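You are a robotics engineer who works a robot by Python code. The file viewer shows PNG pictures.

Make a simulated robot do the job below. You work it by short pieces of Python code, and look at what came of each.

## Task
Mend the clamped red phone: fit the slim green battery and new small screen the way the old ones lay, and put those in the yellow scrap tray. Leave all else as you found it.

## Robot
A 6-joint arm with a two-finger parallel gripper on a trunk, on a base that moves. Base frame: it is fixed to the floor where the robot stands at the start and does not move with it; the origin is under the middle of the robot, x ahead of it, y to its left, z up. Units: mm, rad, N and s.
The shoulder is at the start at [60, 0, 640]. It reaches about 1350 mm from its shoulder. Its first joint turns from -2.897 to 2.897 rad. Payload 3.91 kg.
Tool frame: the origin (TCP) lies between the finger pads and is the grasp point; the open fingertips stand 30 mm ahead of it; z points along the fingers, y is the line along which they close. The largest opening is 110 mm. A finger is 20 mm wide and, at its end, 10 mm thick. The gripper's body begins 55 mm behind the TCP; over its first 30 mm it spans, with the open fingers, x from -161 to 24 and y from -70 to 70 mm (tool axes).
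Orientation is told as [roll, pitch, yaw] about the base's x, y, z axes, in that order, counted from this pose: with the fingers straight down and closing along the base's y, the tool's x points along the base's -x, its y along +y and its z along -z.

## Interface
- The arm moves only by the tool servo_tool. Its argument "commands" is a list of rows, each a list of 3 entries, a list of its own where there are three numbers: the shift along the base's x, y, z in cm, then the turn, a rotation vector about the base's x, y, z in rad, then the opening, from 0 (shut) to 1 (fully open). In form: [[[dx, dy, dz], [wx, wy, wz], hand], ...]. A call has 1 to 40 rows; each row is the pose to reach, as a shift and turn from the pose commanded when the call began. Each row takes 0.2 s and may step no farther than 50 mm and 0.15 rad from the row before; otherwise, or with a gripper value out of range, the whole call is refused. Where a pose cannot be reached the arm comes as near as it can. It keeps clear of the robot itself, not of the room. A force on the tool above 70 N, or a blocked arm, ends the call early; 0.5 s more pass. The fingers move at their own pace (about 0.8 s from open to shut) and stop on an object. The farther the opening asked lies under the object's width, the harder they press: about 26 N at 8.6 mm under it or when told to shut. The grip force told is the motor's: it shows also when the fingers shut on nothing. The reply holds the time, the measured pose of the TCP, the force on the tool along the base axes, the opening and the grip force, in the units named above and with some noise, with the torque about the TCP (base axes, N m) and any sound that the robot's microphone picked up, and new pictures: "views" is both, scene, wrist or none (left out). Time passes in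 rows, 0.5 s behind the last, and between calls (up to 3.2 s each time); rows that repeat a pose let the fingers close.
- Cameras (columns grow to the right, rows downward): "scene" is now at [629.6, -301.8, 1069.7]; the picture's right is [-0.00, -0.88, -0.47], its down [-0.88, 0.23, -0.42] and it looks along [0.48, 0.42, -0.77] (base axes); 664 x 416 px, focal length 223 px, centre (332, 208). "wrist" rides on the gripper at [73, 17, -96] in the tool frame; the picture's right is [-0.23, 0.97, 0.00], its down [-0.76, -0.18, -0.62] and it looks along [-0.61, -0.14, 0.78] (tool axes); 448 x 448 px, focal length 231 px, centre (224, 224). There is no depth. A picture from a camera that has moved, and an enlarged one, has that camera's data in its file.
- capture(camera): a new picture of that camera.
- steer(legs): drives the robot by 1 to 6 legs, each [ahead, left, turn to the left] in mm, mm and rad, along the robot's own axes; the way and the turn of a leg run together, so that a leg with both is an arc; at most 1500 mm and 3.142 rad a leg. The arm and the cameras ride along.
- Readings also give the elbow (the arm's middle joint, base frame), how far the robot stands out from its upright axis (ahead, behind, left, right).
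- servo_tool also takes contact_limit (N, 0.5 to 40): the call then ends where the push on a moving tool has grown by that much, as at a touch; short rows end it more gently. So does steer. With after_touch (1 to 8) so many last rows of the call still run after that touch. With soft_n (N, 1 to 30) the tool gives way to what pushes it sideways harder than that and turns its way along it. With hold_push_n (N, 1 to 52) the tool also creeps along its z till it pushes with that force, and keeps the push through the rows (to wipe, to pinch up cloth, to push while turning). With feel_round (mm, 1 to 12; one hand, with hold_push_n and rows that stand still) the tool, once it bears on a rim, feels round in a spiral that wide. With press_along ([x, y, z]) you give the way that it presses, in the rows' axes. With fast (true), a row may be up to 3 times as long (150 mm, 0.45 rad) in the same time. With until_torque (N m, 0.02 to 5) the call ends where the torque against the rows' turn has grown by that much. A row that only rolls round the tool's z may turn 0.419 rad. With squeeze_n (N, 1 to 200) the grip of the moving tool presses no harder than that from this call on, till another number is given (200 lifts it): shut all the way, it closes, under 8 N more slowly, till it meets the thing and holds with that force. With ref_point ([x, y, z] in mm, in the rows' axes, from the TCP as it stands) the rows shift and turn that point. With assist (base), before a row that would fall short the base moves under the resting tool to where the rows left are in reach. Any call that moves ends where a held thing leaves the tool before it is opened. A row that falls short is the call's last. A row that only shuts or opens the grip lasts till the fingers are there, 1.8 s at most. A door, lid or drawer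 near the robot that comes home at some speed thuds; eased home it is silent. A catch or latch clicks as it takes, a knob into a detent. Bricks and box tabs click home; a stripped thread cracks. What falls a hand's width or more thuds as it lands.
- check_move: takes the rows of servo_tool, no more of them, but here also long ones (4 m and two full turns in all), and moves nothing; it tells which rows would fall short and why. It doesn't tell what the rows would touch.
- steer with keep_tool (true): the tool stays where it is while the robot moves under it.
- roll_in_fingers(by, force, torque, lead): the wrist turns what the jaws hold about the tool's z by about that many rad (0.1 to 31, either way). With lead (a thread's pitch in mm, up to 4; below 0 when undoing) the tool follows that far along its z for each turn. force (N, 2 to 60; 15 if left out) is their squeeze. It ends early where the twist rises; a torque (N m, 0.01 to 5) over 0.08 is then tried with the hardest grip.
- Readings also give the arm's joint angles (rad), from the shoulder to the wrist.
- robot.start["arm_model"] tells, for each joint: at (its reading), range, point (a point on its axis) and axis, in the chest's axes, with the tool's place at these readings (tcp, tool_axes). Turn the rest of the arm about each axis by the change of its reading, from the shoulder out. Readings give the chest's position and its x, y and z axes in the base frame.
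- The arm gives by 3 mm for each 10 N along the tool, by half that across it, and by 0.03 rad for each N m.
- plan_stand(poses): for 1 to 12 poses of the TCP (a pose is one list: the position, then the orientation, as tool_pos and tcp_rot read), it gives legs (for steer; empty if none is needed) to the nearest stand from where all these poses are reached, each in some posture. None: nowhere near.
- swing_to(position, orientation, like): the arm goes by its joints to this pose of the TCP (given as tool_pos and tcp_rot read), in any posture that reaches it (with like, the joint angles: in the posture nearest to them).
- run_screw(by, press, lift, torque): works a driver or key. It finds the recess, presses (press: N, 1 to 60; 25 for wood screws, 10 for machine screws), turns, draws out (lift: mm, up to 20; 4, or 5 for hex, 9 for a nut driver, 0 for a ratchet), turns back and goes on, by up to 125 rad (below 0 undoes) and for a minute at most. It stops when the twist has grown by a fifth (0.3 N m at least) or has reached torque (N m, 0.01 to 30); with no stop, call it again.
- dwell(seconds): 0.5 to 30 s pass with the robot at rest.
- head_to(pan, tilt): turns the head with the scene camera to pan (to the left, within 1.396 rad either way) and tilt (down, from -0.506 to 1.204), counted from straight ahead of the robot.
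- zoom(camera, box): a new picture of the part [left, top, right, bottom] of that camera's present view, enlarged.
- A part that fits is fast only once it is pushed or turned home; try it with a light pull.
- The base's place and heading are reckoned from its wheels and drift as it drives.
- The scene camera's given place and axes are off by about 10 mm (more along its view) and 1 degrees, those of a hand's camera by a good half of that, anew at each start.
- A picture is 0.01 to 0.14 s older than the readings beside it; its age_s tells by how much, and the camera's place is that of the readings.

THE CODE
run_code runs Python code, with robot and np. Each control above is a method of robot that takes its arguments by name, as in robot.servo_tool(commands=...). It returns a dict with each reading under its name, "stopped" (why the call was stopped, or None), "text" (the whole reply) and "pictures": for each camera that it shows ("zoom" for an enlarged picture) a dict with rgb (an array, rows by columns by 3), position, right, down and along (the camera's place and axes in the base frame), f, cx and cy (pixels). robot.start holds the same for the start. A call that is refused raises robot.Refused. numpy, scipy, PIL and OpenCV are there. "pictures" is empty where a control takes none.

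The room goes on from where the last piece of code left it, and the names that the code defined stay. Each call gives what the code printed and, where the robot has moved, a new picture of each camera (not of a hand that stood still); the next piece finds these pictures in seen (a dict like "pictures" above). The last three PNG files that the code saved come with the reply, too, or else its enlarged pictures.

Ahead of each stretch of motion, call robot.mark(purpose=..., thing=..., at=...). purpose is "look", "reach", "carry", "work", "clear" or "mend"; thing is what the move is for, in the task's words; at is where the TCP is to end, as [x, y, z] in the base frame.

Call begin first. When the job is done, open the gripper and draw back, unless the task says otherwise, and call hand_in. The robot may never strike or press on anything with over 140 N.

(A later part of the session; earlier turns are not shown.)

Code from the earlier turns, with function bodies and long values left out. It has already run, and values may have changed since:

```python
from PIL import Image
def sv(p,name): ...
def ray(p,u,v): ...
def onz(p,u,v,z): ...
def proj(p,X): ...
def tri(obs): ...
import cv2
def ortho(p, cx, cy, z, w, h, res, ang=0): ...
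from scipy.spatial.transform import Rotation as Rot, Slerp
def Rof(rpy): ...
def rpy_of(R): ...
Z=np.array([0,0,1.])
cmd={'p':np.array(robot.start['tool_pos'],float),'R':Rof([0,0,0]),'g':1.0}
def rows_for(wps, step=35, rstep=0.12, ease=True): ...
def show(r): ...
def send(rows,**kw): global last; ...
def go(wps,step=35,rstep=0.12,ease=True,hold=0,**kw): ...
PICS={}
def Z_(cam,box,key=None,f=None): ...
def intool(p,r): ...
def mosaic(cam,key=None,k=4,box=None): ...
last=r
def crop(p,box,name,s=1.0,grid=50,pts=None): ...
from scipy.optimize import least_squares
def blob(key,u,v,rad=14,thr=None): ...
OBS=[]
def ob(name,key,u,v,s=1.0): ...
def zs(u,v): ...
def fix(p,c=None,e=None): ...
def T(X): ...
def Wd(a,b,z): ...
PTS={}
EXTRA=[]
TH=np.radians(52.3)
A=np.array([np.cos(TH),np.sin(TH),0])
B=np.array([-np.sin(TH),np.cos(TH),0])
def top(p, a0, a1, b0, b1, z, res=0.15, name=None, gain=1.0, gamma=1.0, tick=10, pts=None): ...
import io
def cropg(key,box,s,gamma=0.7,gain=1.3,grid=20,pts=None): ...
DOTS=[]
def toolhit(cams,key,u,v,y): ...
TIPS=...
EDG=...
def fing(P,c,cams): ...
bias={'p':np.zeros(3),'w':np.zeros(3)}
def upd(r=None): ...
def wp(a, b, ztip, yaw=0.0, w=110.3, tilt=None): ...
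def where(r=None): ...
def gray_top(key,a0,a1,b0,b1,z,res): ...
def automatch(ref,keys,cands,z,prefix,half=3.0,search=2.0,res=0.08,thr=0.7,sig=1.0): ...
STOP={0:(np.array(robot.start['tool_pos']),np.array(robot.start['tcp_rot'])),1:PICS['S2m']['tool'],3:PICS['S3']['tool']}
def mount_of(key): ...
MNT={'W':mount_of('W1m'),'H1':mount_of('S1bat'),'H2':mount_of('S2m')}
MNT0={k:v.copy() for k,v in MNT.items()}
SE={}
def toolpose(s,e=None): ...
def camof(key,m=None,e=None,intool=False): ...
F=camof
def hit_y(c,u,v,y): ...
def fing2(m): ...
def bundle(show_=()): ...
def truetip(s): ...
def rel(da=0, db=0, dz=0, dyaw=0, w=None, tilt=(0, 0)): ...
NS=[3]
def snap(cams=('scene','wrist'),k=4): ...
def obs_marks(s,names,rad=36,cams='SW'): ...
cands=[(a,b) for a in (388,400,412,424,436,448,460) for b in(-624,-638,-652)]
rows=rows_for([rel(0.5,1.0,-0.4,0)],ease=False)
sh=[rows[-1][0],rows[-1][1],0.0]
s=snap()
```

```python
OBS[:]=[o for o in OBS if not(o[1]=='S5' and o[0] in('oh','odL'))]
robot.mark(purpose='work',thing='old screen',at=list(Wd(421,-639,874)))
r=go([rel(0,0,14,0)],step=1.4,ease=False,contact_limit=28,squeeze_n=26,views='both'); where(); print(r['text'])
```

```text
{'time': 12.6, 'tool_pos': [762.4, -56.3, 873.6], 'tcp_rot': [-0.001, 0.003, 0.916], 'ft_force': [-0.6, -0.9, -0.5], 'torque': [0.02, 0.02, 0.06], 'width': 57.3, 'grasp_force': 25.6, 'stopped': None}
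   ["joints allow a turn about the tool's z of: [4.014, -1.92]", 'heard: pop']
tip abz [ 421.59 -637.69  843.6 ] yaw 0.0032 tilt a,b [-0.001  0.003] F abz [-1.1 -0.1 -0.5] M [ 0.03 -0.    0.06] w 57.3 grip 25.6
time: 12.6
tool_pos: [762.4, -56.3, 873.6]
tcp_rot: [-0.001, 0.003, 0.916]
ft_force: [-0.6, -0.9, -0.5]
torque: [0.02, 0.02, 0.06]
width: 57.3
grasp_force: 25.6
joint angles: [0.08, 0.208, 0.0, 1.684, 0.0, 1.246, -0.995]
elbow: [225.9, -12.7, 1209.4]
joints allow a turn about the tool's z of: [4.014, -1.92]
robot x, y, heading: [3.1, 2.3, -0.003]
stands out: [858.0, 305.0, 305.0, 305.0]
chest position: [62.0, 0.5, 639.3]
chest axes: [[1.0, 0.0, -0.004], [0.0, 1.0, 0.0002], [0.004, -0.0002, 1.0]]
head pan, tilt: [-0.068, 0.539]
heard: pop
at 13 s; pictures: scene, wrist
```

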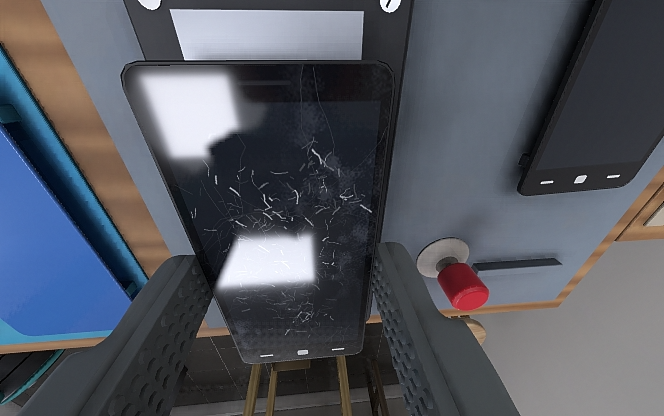

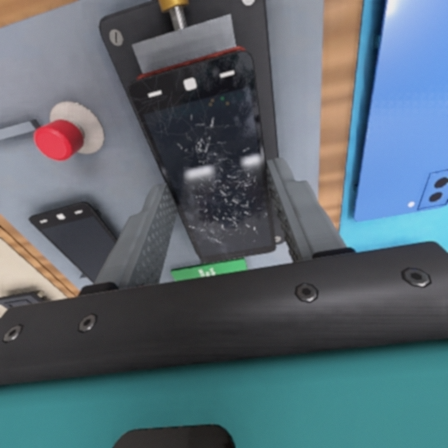

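```python
c=F('S1tray')
print('bench back edge',[np.round(T(onz(c,u,v,800.5))) for u,v in[(72,87),(150,45),(232,1)]])
# the commanded pose is the better guide than the noisy reading: tie it to the true pose of stop 5
p5,R5=toolpose(5)
bias['p']=p5+14*Z-cmd['p']; bias['w']=np.zeros(3); print(bias, Rot.from_matrix(R5@cmd['R'].T).as_rotvec())
bias['w']=Rot.from_matrix(R5@cmd['R'].T).as_rotvec()
wps=[wp(428,-640,862,0,0),wp(470,-652,876,-0.2,0),wp(640,-712,872,-1.4,0),wp(678,-723,852,-np.pi/2,0),wp(681,-724,838,-np.pi/2,0)]
rows=rows_for(wps,step=25,rstep=0.11); print(len(rows),robot.check_move(commands=rows)['text'])
```

```text
bench back edge [array([ 903., -534.,  800.]), array([ 906., -615.,  800.]), array([ 908., -686.,  800.])]
{'p': array([-0.899,  0.919,  1.584]), 'w': array([0., 0., 0.])} [-0.001  0.003  0.003]
18 every row is in reach
at 13 s; pictures: scene, wrist
```

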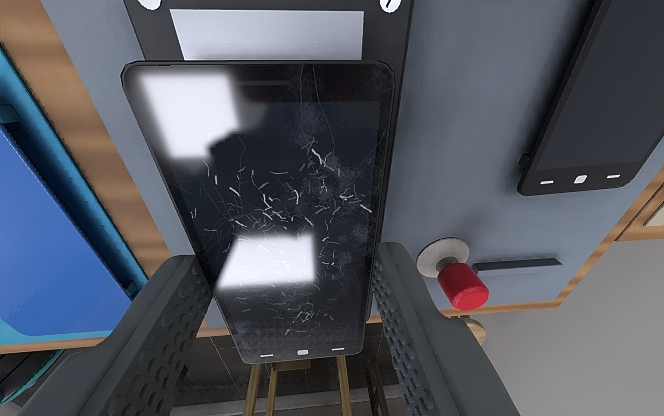

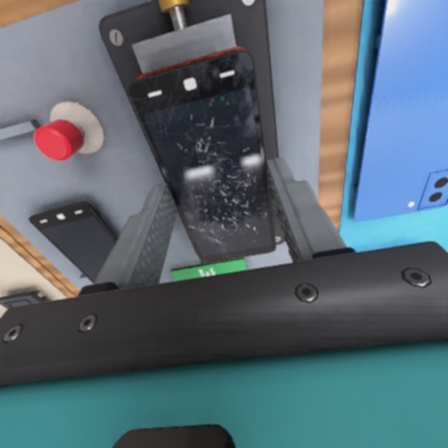

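```python
robot.mark(purpose='carry',thing='old screen',at=list(Wd(681,-724,838)))
r=send(rows,views='both'); where()
s=snap()
ims=[top(F(k%s),585,760,-830,-580,823,0.3,gamma=0.8,tick=20) for k in('S%d','W%d')]
Image.fromarray(np.hstack(ims)).save('a.png')
```

```text
{'time': 17.4, 'tool_pos': [989.3, 94.8, 866.1], 'tcp_rot': [0.007, 0.001, -0.657], 'ft_force': [0.7, -0.3, 0.3], 'torque': [0.0, 0.01, 0.01], 'width': 57.3, 'grasp_force': 25.5, 'stopped': None}
   ["joints allow a turn about the tool's z of: [2.094, -3.665]"]
tip abz [ 680.2  -724.75  836.1 ] yaw -1.5698 tilt a,b [ 0.001 -0.007] F abz [ 0.2 -0.7  0.3] M [0.01 0.01 0.01] w 57.3 grip 25.5
stop 6
at 17 s; pictures: scene, wrist, a.png
```

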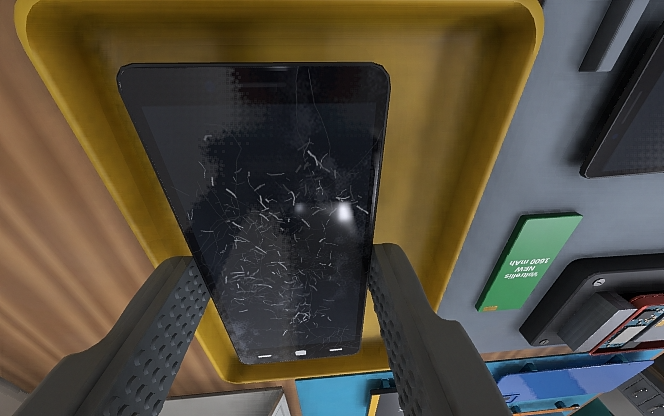

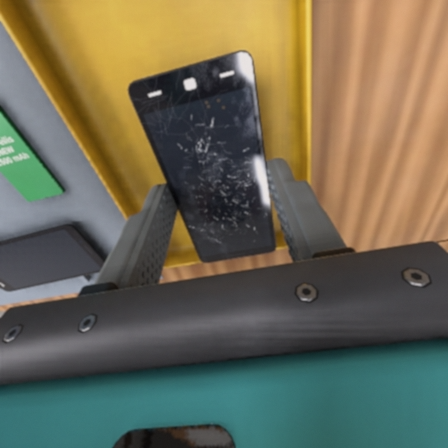

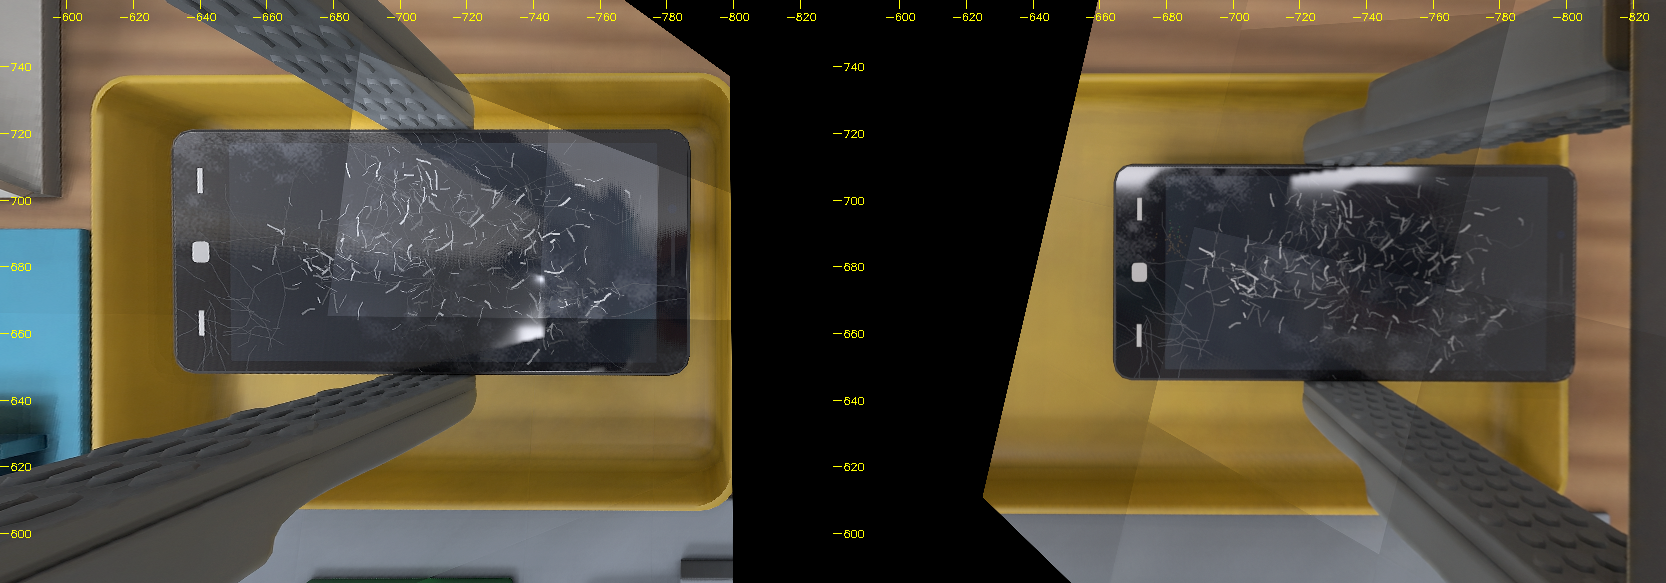

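```python
p=Z_('scene',[554,270,664,380],None,'a.png')
robot.mark(purpose='carry',thing='old screen',at=list(Wd(681,-724,835)))
rows=rows_for([rel(0,0.5,-24)],step=5,ease=False)
rows+=[[list(np.array(rows[-1][0])+[0,0,-0.15*i]),rows[-1][1],0.0] for i in range(1,9)]
r=send(rows,contact_limit=3,views='both'); where()
```

```text
{'time': 20.5, 'tool_pos': [990.2, 96.8, 834.7], 'tcp_rot': [0.007, 0.001, -0.657], 'ft_force': [-0.7, -0.2, -0.2], 'torque': [0.01, -0.03, 0.0], 'width': 57.3, 'grasp_force': 25.9, 'stopped': "stopped in row 13: the force on the tool changed by as much as was asked; the commanded pose now lies on the row's line, as far along as the tool got"}
   ["joints allow a turn about the tool's z of: [2.094, -3.665]", "stopped in row 13: the force on the tool changed by as much as was asked; the commanded pose now lies on the row's line, as far along as the tool got"]
tip abz [ 682.33 -724.24  804.7 ] yaw -1.5698 tilt a,b [ 0.001 -0.007] F abz [-0.6  0.4 -0.2] M [-0.02 -0.03  0.  ] w 57.3 grip 25.9
at 20 s; pictures: scene, wrist, a.png
```

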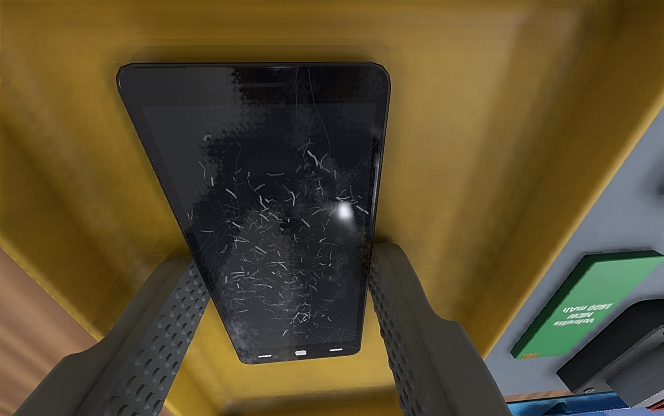

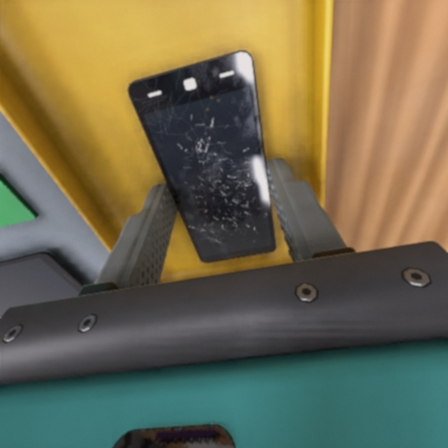

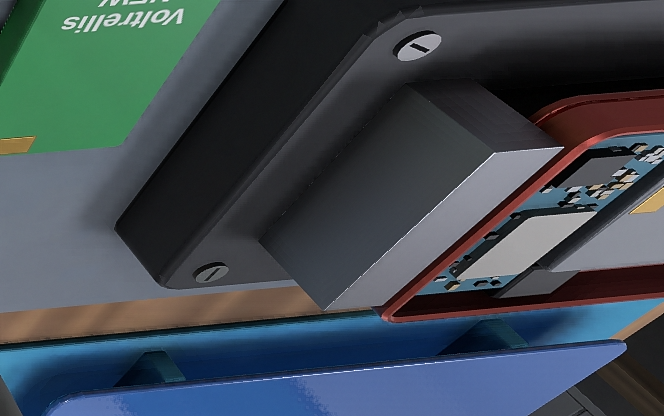

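```python
import re
def send(rows,**kw):
    global last
    r=robot.servo_tool(commands=rows,**kw); last=r
    p0,R_0=cmd['p'].copy(),cmd['R'].copy()
    if r['stopped'] is None and not any(k in kw for k in('hold_push_n','soft_n')):
        cmd['p']=p0+np.array(rows[-1][0])*10; cmd['R']=Rot.from_rotvec(rows[-1][1]).as_matrix()@R_0
    else:
        meas=np.array(r['tool_pos'],float)-bias['p']-p0
        pts=[np.zeros(3)]+[np.array(q[0])*10 for q in rows]; best=None
        for i in range(len(rows)):
            d=pts[i+1]-pts[i]; t=np.clip((meas-pts[i])@d/max(d@d,1e-9),0,1); q=pts[i]+t*d; e=np.linalg.norm(q-meas)
            if best is None or e<best[0]: best=(e,q,i)
        cmd['p']=p0+best[1]; cmd['R']=Rot.from_rotvec(rows[best[2]][1]).as_matrix()@R_0
    cmd['g']=rows[-1][2]
    show(r); return r
cmd['R']=wps[-1][1].copy(); cmd['p']=wps[-1][0]+0.5*B; cmd['p'][2]=last['tool_pos'][2]+0.5-bias['p'][2]
robot.mark(purpose='clear',thing='old screen',at=list(Wd(681,-724,870)))
o=[[0,0,0],[0,0,0],63/110.3]
r=send([o]+rows_for([rel(0,0,34,0,63)],step=12,ease=False)[0:0]+[[[0,0,z],[0,0,0],63/110.3] for z in(0.05,0.6,1.8,3.3)],views='none'); where()
robot.mark(purpose='reach',thing='old battery',at=list(Wd(425,-639,885)))
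r=go([wp(650,-716,868,-1.45,63),wp(460,-650,872,-0.15,63),wp(425,-639,855,0,63)],step=30,rstep=0.13,views='both'); where()
s=snap()
crop(PICS['S%d'%s],[400,0,1900,1500],'a.png',0.9,100);crop(PICS['W%d'%s],[400,0,1300,1100],'b.png',1.2,100)
```

```text
{'time': 22.0, 'tool_pos': [990.3, 96.8, 867.3], 'tcp_rot': [0.007, 0.001, -0.657], 'ft_force': [0.1, -0.1, 0.2], 'torque': [-0.02, 0.01, -0.01], 'width': 62.1, 'grasp_force': 0.0, 'stopped': None}
   ["joints allow a turn about the tool's z of: [2.094, -3.665]"]
tip abz [ 682.4  -724.32  837.3 ] yaw -1.5698 tilt a,b [ 0.001 -0.007] F abz [-0.  -0.1  0.2] M [-0.    0.02 -0.01] w 62.1 grip 0.0
{'time': 25.4, 'tool_pos': [766.6, -55.6, 886.1], 'tcp_rot': [0.0, -0.004, 0.913], 'ft_force': [0.2, -0.1, 1.1], 'torque': [-0.03, -0.03, 0.04], 'width': 62.1, 'grasp_force': 0.0, 'stopped': None}
   ["joints allow a turn about the tool's z of: [4.014, -1.92]"]
tip abz [ 424.92 -640.55  856.1 ] yaw 0.0002 tilt a,b [ 0.    -0.004] F abz [ 0.  -0.2  1.1] M [-0.04  0.01  0.04] w 62.1 grip 0.0
stop 7
at 25 s; pictures: scene, wrist, a.png, b.png
```

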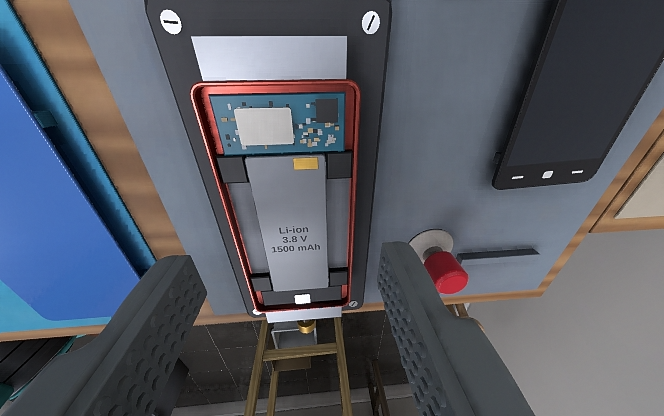

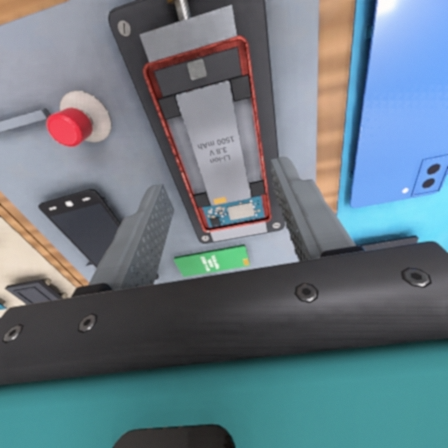

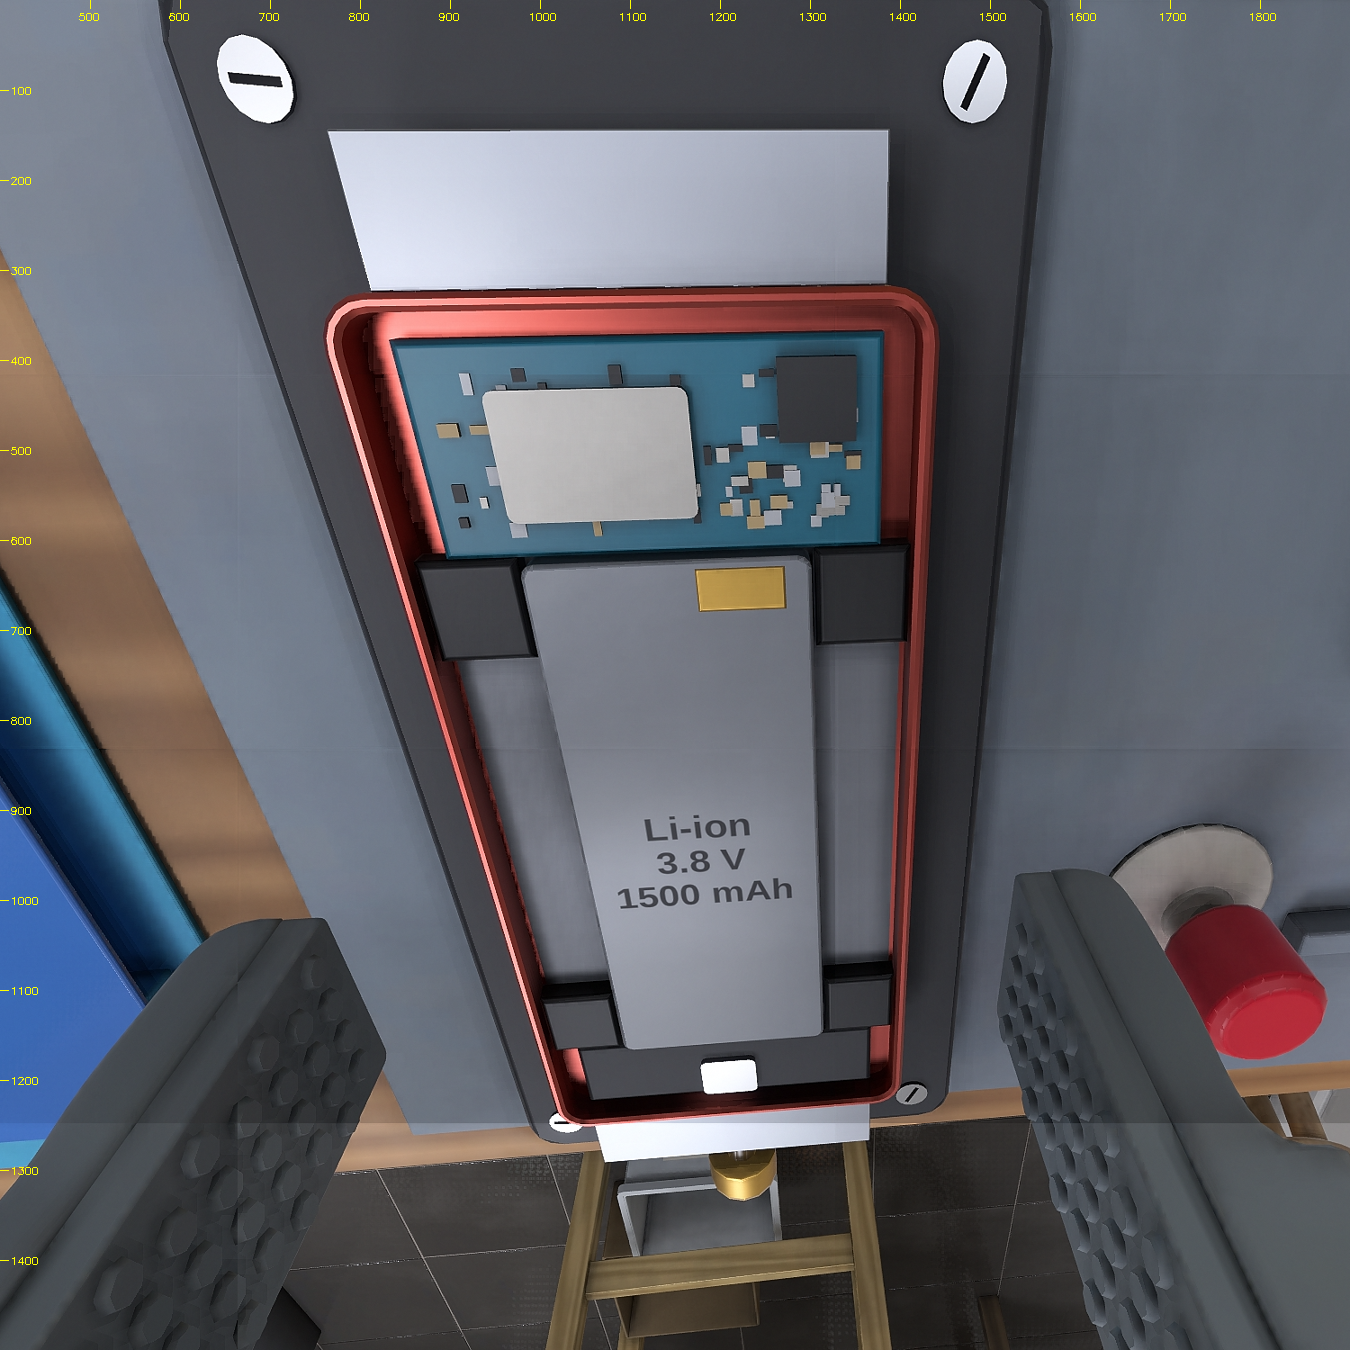

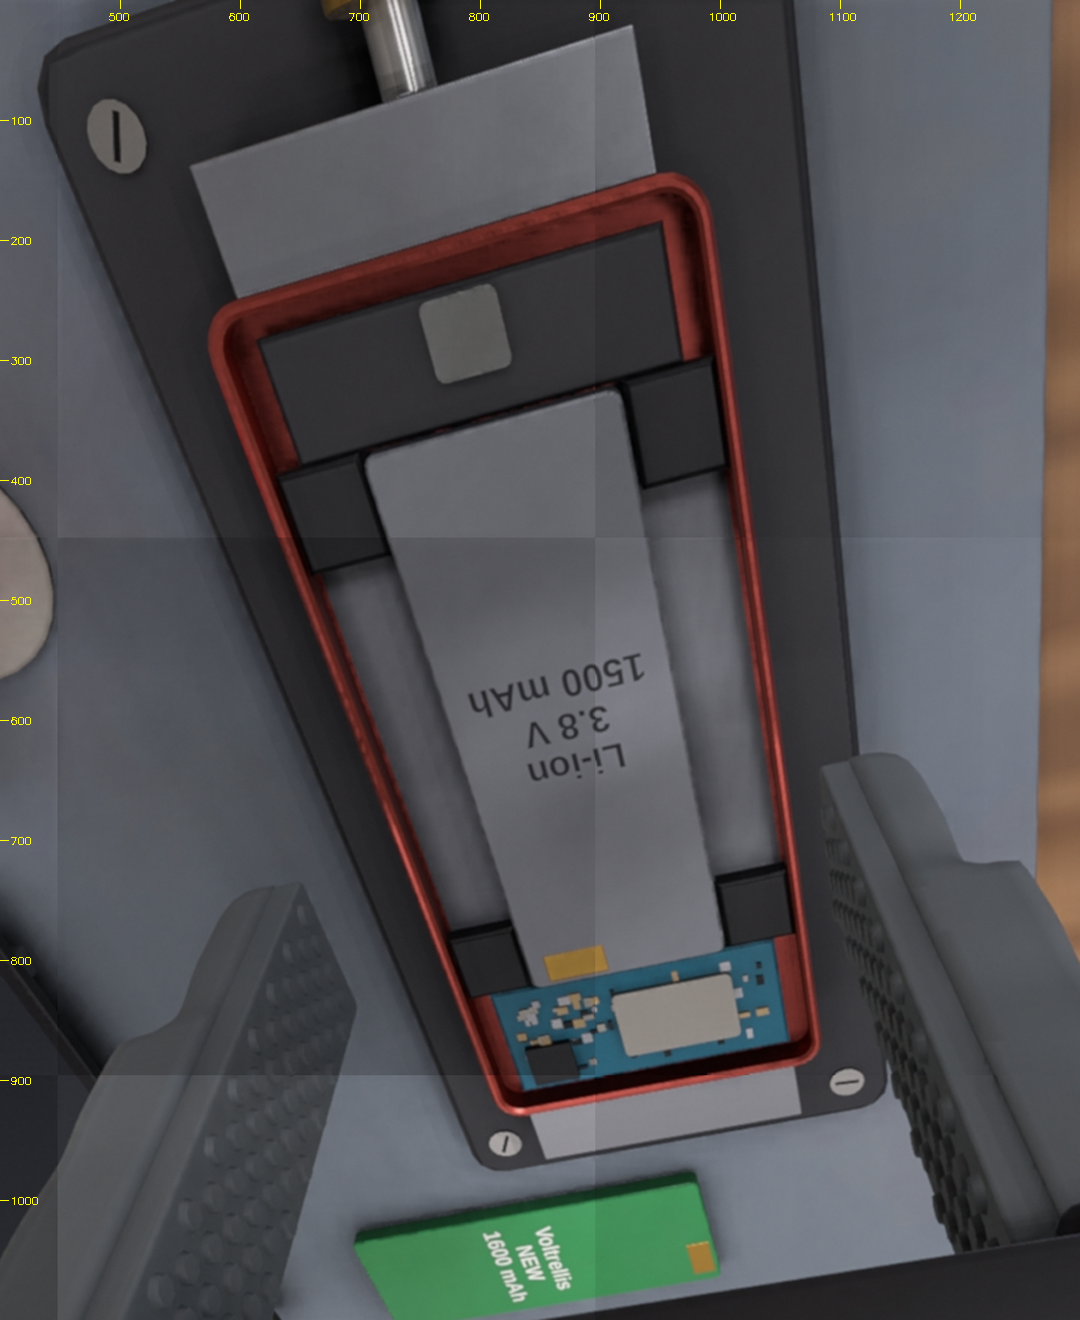

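```python
def S7(x,y): return 400+x/0.9,y/0.9
def W7(x,y): return 400+x/1.2,y/1.2
ob('sBL','S7',*S7(255.5,79.5),2);ob('sBR','S7',*S7(975,81.5),2);ob('sFR','S7',*S7(911.5,1094),1.5)
ob('sFR','W7',*W7(116.5,136),1.5);ob('sBR','W7',*W7(505.5,1144),1.2);ob('sBL','W7',*W7(847,1082),1.2);ob('gold','W7',*W7(701,1258),1.2)
ob('jBL','S7',*S7(328,131),1);ob('jBL','W7',*W7(801,1113),1.2);ob('jBL','S3',374.5/0.55,25/0.55,1.5)
ob('jBR','S7',*S7(889,129),1);ob('jBR','W7',*W7(546,1159),1.2);ob('jBR','S3',802/0.55,29.5/0.55,1.5)
ob('jFL','S7',*S7(605,1162),1.2);ob('jFL','W7',*W7(633,25),1.2);ob('jFL','W3',200+575.5/0.8,41/0.8,1.5)
ob('jFR','S7',*S7(869,1140),1.2);ob('jFR','W7',*W7(190,166),1.2);ob('jFR','W3',200+258/0.8,141/0.8,1.5)
for n,s_,w_ in [('g1',(695,569),(603,975)),('g2',(785,566),(551,981)),('g3',(786,608),(544,956)),('g4',(699,611),(601,945)),
  ('port',(729,1076.5),(465.5,334)),('shield',(590,455),(676,1015)),('chip',(817,398),(552,1061))]:
    if n=='g1': continue
    ob(n,'S7',*S7(*s_),1.5);ob(n,'W7',*W7(*w_),1.5)
obs_marks(7,['nh','ndL','ndR'],40,'S')
bundle(['g2','g3','g4','port','shield','chip','jBL','jBR','jFL','jFR','sBL','sBR','sFR','oh']); truetip(7)
zb=T(PTS['g3'])[2]
print(automatch('W7',['S7'],[(a,b) for a in(410,417,423) for b in(-632,-639,-646)],zb,'t',half=3.5,thr=0.6))
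bundle([n for n in sorted({o[0] for o in OBS}) if n[0]=='t']); truetip(7)
```

```text
S7 nh [-3.4 -2.2]
S7 ndL [-3.  -2.2]
S7 ndR [-4.3 -2.2]
cost 41.09454275093765 n 719
H1 [-159.717   31.318  -63.452   -0.002   -0.734   -1.368    0.001] [0.806 0.732 1.036 0.004 0.004 0.003 0.003]
H2 [-59.894 -10.307 -27.891  -0.365   0.486  -1.495   0.001] [0.123 0.179 0.218 0.002 0.002 0.002 0.002]
W [ 66.824  17.781 -91.562  -0.488  -0.603   1.727  -0.001] [0.325 0.273 0.302 0.002 0.002 0.002 0.002]
stop 0 [ 0.38 -0.26 -0.13] [ 0.2  0.2 -0.5]
stop 1 [-0.08 -0.13 -0.81] [ 0.1 -0.1  1.1]
stop 3 [-0.45  0.59 -0.47] [-1.7  2.6 -2.3]
stop 4 [0.85 0.52 0.21] [-0.  -0.5  2.1]
stop 5 [-1.4  -1.39  0.43] [ 0.3 -1.  -0.5]
stop 7 [0.16 0.33 0.7 ] [-0.2  0.2 -0.9]
g2 [ 456.03 -651.84  827.42]
g3 [ 451.08 -651.73  827.41]
g4 [ 451.19 -641.94  827.56]
port [ 368.34 -638.71  826.61]
shield [ 468.28 -632.49  826.83]
chip [ 473.11 -655.94  826.28]
jBL [ 494.9  -615.14  826.94]
jBR [ 494.91 -662.75  826.88]
jFL [ 347.6  -614.86  826.63]
jFR [ 347.58 -662.51  826.71]
sBL [ 500.12 -605.01  814.76]
sBR [ 500.07 -672.94  814.71]
sFR [ 342.39 -672.62  814.36]
oh [ 366.32 -638.79  830.92]
TRUE tip [ 425.08 -640.23  856.8 ] yaw -0.0007 tilt [-0.    -0.004]
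9
cost 41.42418504538511 n 755
H1 [-159.717   31.317  -63.45    -0.002   -0.734   -1.368    0.001] [0.806 0.732 1.036 0.004 0.004 0.003 0.003]
H2 [-59.892 -10.302 -27.888  -0.365   0.486  -1.495   0.   ] [0.123 0.179 0.218 0.002 0.002 0.002 0.002]
W [ 66.828  17.79  -91.558  -0.488  -0.603   1.727  -0.001] [0.325 0.272 0.302 0.002 0.002 0.002 0.002]
stop 0 [ 0.38 -0.26 -0.13] [ 0.2  0.2 -0.5]
stop 1 [-0.08 -0.12 -0.8 ] [ 0.1 -0.2  1.1]
stop 3 [-0.45  0.59 -0.47] [-1.7  2.6 -2.3]
stop 4 [0.85 0.52 0.21] [-0.  -0.4  2.1]
stop 5 [-1.4  -1.39  0.43] [ 0.3 -0.9 -0.6]
stop 7 [0.16 0.33 0.7 ] [-0.2  0.2 -0.9]
t0 [ 409.92 -632.02  827.62]
t1 [ 409.92 -639.02  827.62]
t2 [ 409.92 -646.01  827.62]
t3 [ 416.9  -632.03  827.63]
t4 [ 416.9  -639.01  827.63]
t5 [ 416.9  -646.    827.65]
t6 [ 422.89 -632.02  827.63]
t7 [ 422.89 -639.01  827.64]
t8 [ 422.9  -646.    827.63]
TRUE tip [ 425.08 -640.23  856.8 ] yaw -0.0007 tilt [-0.    -0.004]
at 25 s; pictures: none, as the robot has not moved
```

```python
ims=[top(F(k),355,490,-672,-606,827.6,0.1,gamma=0.7,tick=5) for k in('S7','W7')]
Image.fromarray(np.hstack(ims)).save('a.png')
ims=[top(F(k),410,430,-672,-606,z,0.05,gamma=0.7,tick=2) for k,z in(('S7',828.55),('W7',828.55))]
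Image.fromarray(np.vstack(ims)).save('b.png')
print(T(F('S7')['position']),T(F('W7')['position']))
```

```text
[ 484.747 -650.556  914.917] [ 357.807 -622.365  978.102]
at 25 s; pictures: a.png, b.png
```

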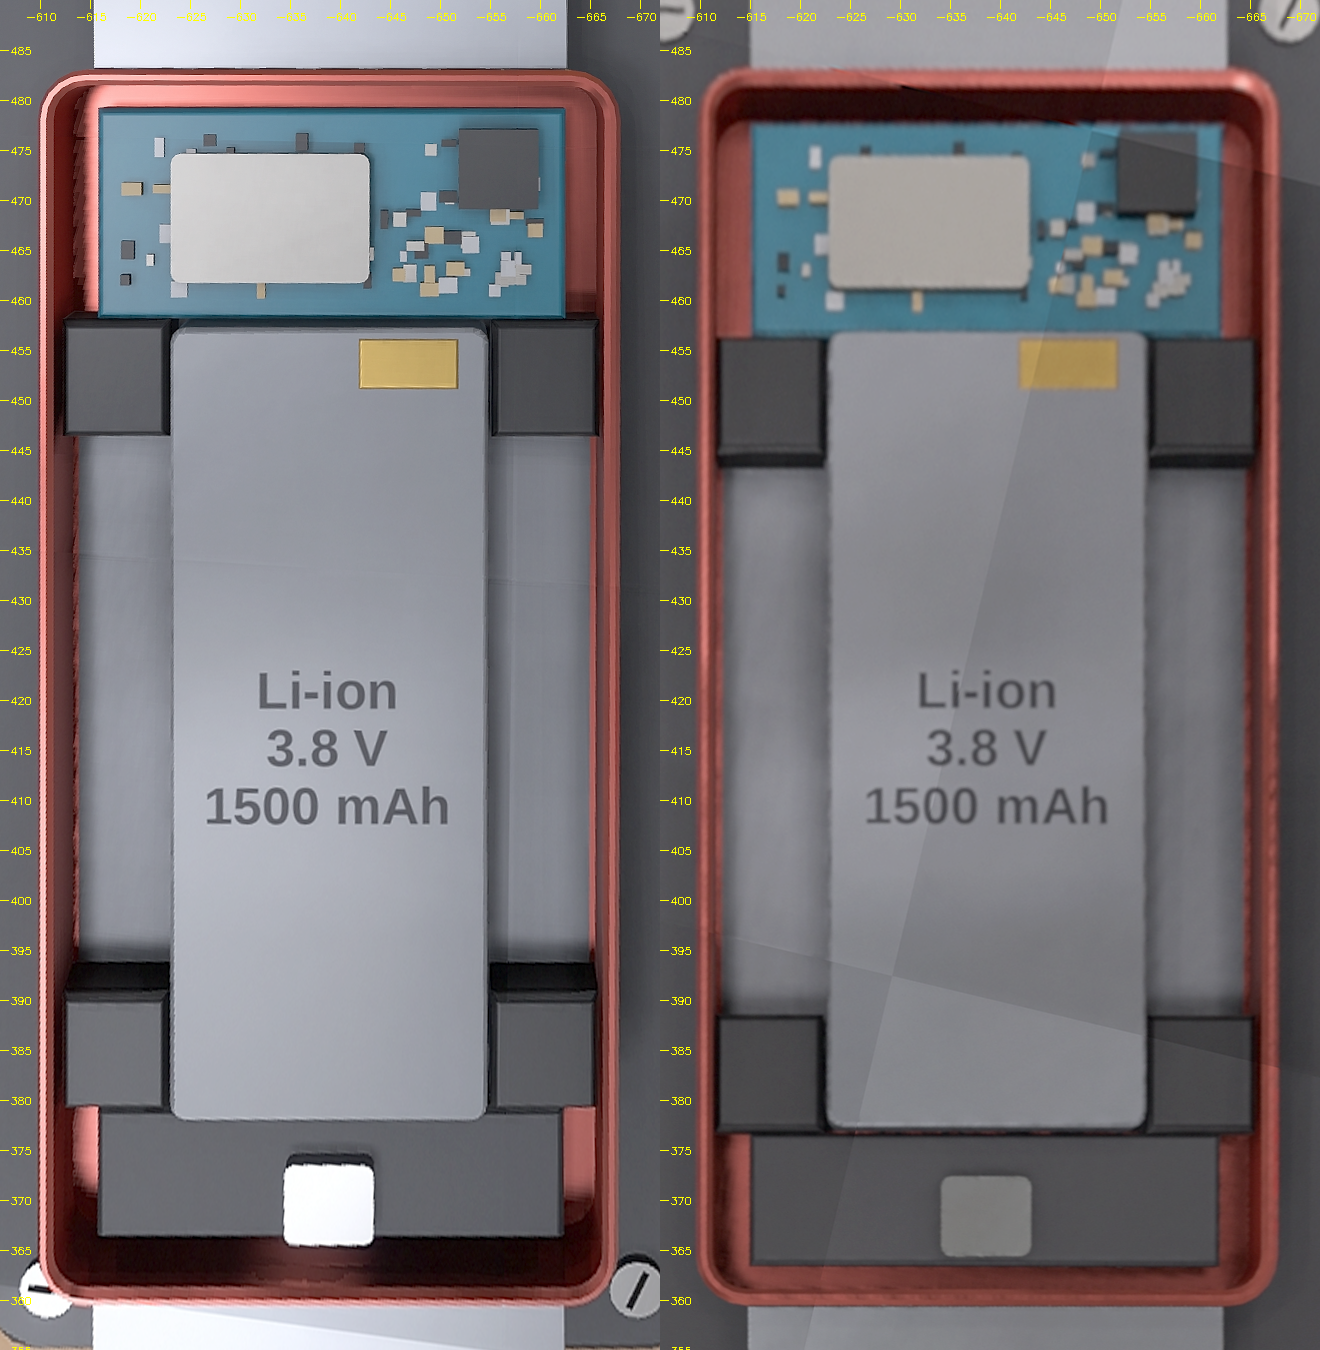

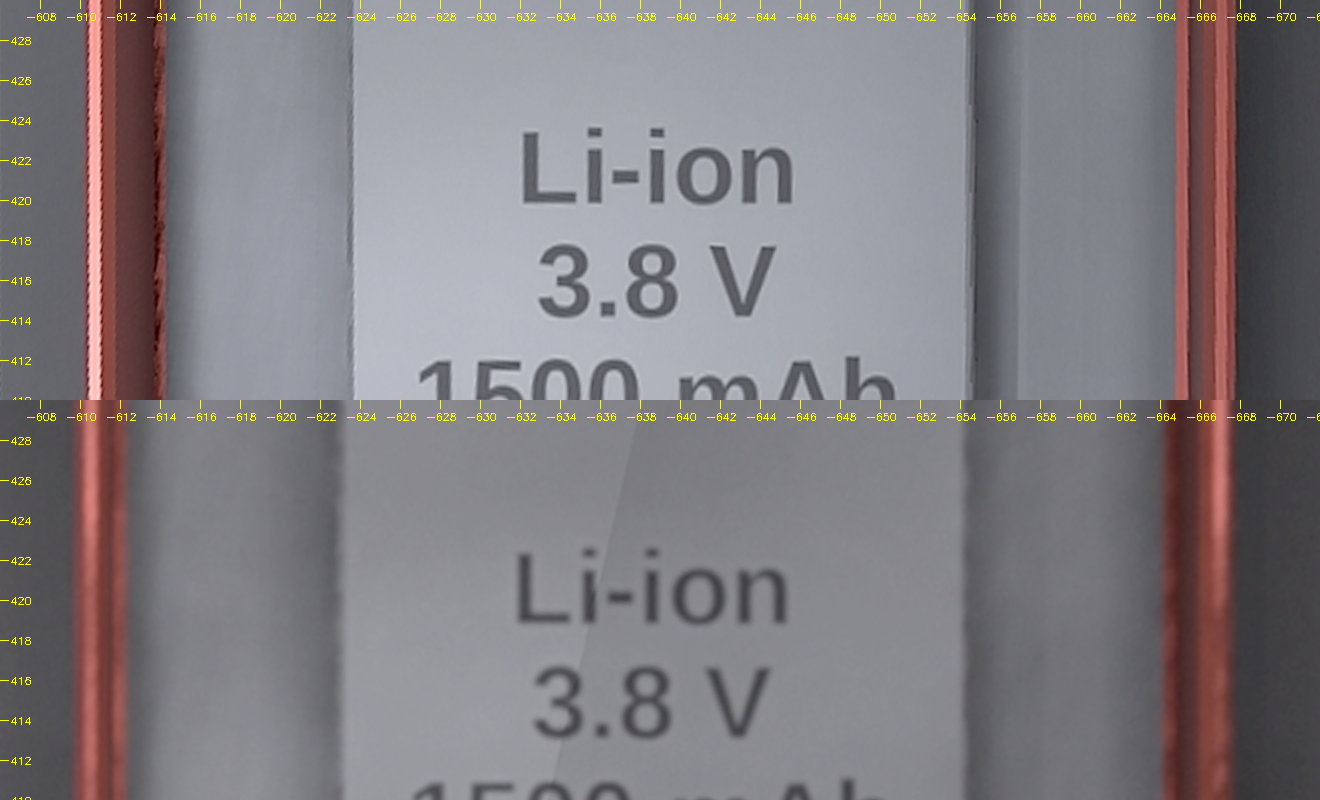

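```python
def locate(s,refs=None,verbose=True):
    # hand pose of stop s from fixed world points
    ob_=[o for o in OBS if PICS[o[1]]['stop']==s and o[0] in PTS]
    def res(e):
        cams={k:camof(k,None,e) for k in {o[1] for o in ob_}}
        return np.concatenate([(proj(cams[k],PTS[n])-(u,v))/sg for n,k,u,v,sg in ob_]+[e/[1,1,1,.003,.003,.003]])
    so=least_squares(res,SE.get(s,np.zeros(6)),loss='soft_l1',f_scale=1.5,x_scale=[1,1,1,.005,.005,.005]); SE[s]=so.x
    rr=so.fun[:-6].reshape(-1,2)
    if verbose: print('n',len(ob_),'rms',np.round(np.sqrt((rr**2).mean()),2),'max',np.round(np.abs(rr).max(),1),'corr',np.round(T(so.x[:3]),2),np.round(T(so.x[3:])*1000,1))
    return truetip(s)
def patch_at(k,X,h,res):
    a,b,z=T(X); g=gray_top(k,a-h,a+h+1e-6,b-h,b+h+1e-6,z,res)
    if g.min()<1: return None
    return cv2.GaussianBlur(g,(0,0),1.5)-cv2.GaussianBlur(g,(0,0),14)
def track(key,items,half=3.5,search=3.5,res=0.1,thr=0.75):
    # items: (point name, reference picture)
    OBS[:]=[o for o in OBS if not(o[1]==key and o[0] in [i[0] for i in items])]
    out=[]
    for n,ref in items:
        X=PTS[n]; t=patch_at(ref,X,half,res); s_=patch_at(key,X,half+search,res)
        if t is None or s_ is None: continue
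        m=cv2.matchTemplate(s_,t,cv2.TM_CCOEFF_NORMED); _,mx,_,(x,y)=cv2.minMaxLoc(m)
        if mx<thr or x in(0,m.shape[1]-1) or y in(0,m.shape[0]-1): continue
        dx=0.5*(m[y,x-1]-m[y,x+1])/(m[y,x-1]-2*mx+m[y,x+1]); dy=0.5*(m[y-1,x]-m[y+1,x])/(m[y-1,x]-2*mx+m[y+1,x])
        db=search-(x+dx)*res; da=search-(y+dy)*res
        ob(n,key,*proj(F(key),X+da*A+db*B),1.0); out.append((n,round(da,2),round(db,2),round(mx,2)))
    print(key,out)
# fixed landmarks: board parts, shield corners, port, jaw corners, screws
def addpt(n,a,b,z): PTS[n]=Wd(a,b,z)
for n,(x,y) in {'sh1':(175,157),'sh2':(366,157),'sh3':(175,278),'sh4':(366,278)}.items():
    uv=proj(F('S7'),Wd(490-y*0.1,-606-x*0.1,827.6)); PTS[n]=onz(F('S7'),*uv,T(PTS['shield'])[2])
FIX=['sh1','sh2','sh3','sh4','jBL','jBR','jFL','jFR','sBL','sBR','sFR']
for n,(da,db) in {'p1':(3.5,3.5),'p2':(3.5,-3.5),'p3':(-3.5,3.5),'p4':(-3.5,-3.5)}.items(): PTS[n]=PTS['port']+da*A+db*B
FIX+=['p1','p2','p3','p4']
def fixloc(s,extra=(),skip=()):
    for it in range(2):
        for c in 'SW':
            k='%s%d'%(c,s)
            if k in PICS: track(k,[(n,c+'7') for n in list(FIX)+list(extra) if n not in skip],search=3.5 if it==0 else 0.8) if it else quiet(track,k,[(n,c+'7') for n in list(FIX)+list(extra) if n not in skip])
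        r=locate(s,verbose=it==1)
    return r
import contextlib
def quiet(f,*a,**k):
    with contextlib.redirect_stdout(io.StringIO()): return f(*a,**k)
robot.mark(purpose='reach',thing='old battery',at=list(Wd(417.5,-638.9,861)))
r=go([rel(417.45-425.08,-638.85+640.23,-20,0.0007,35,tilt=(0,0.004)),rel(417.45-425.08,-638.85+640.23,831-856.8,0.0007,32.7,tilt=(0,0.004))],step=7,hold=1,views='both'); where()
s=snap()
fixloc(s,extra=['t%d'%i for i in range(9)]+['g2','g3','g4'])
Image.fromarray(np.hstack([cropg('S%d'%s,[750,800,1650,1400],1.5,grid=50)])).save('a.png')
Image.fromarray(np.hstack([cropg('W%d'%s,[600,500,1200,950],2,grid=50)])).save('b.png')
```

```text
{'time': 27.4, 'tool_pos': [761.1, -58.6, 859.2], 'tcp_rot': [0.001, -0.002, 0.911], 'ft_force': [-0.8, -0.8, -0.8], 'torque': [0.02, -0.04, 0.02], 'width': 33.3, 'grasp_force': 0.0, 'stopped': None}
   ["joints allow a turn about the tool's z of: [4.014, -1.92]"]
tip abz [ 419.13 -638.01  829.2 ] yaw -0.0018 tilt a,b [ 0.001 -0.002] F abz [-1.1  0.1 -0.8] M [-0.02 -0.04  0.02] w 33.3 grip 0.0
stop 8
TRUE tip [ 418.75 -637.48  829.44] yaw -0.0011 tilt [ 0.002 -0.002]
S8 [('sh2', np.float32(0.02), np.float32(-0.01), 1.0), ('jFL', np.float32(-0.05), np.float32(0.05), 0.91), ('p3', np.float32(-0.1), np.float32(0.03), 0.97), ('t0', np.float32(0.0), np.float32(0.02), 0.98), ('t1', np.float32(-0.01), np.float32(0.01), 0.97), ('t2', np.float32(-0.02), np.float32(0.01), 0.99), ('t3', np.float32(0.01), np.float32(-0.0), 0.98), ('t4', np.float32(0.01), np.float32(0.02), 0.98), ('t5', np.float32(0.01), np.float32(-0.01), 0.98), ('t6', np.float32(0.01), np.float32(0.0), 0.99), ('t7', np.float32(0.0), np.float32(0.01), 0.98), ('t8', np.float32(-0.01), np.float32(0.0), 0.99), ('g4', np.float32(0.01), np.float32(0.02), 0.95)]
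W8 [('sh2', np.float32(0.01), np.float32(-0.03), 0.89), ('sh3', np.float32(-0.07), np.float32(0.03), 0.82), ('sh4', np.float32(-0.04), np.float32(-0.02), 0.96), ('jFR', np.float32(0.04), np.float32(0.07), 0.88), ('sBR', np.float32(0.02), np.float32(-0.05), 0.96), ('sFR', np.float32(0.01), np.float32(-0.03), 0.98), ('p1', np.float32(-0.02), np.float32(-0.03), 0.98), ('p2', np.float32(-0.02), np.float32(0.0), 0.98), ('p3', np.float32(-0.01), np.float32(-0.04), 0.95), ('p4', np.float32(-0.04), np.float32(-0.01), 0.97), ('t0', np.float32(-0.04), np.float32(-0.02), 0.97), ('t1', np.float32(-0.03), np.float32(-0.02), 0.98), ('t2', np.float32(-0.02), np.float32(-0.02), 0.99), ('t3', np.float32(-0.02), np.float32(-0.02), 0.98), ('t4', np.float32(-0.03), np.float32(-0.01), 0.98), ('t5', np.float32(-0.03), np.float32(-0.03), 0.97), ('t6', np.float32(-0.02), np.float32(-0.03), 0.98), ('t7', np.float32(-0.03), np.float32(-0.02), 0.97), ('t8', np.float32(-0.01), np.float32(-0.02), 0.98), ('g2', np.float32(-0.11), np.float32(-0.14), 0.9), ('g3', np.float32(-0.1), np.float32(-0.15), 0.96)]
n 34 rms 0.25 max 0.9 corr [-0.39  0.51  0.24] [ 0.4 -0.4  0.8]
TRUE tip [ 418.75 -637.48  829.44] yaw -0.001 tilt [ 0.001 -0.002]
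at 27 s; pictures: scene, wrist, a.png, b.png
```

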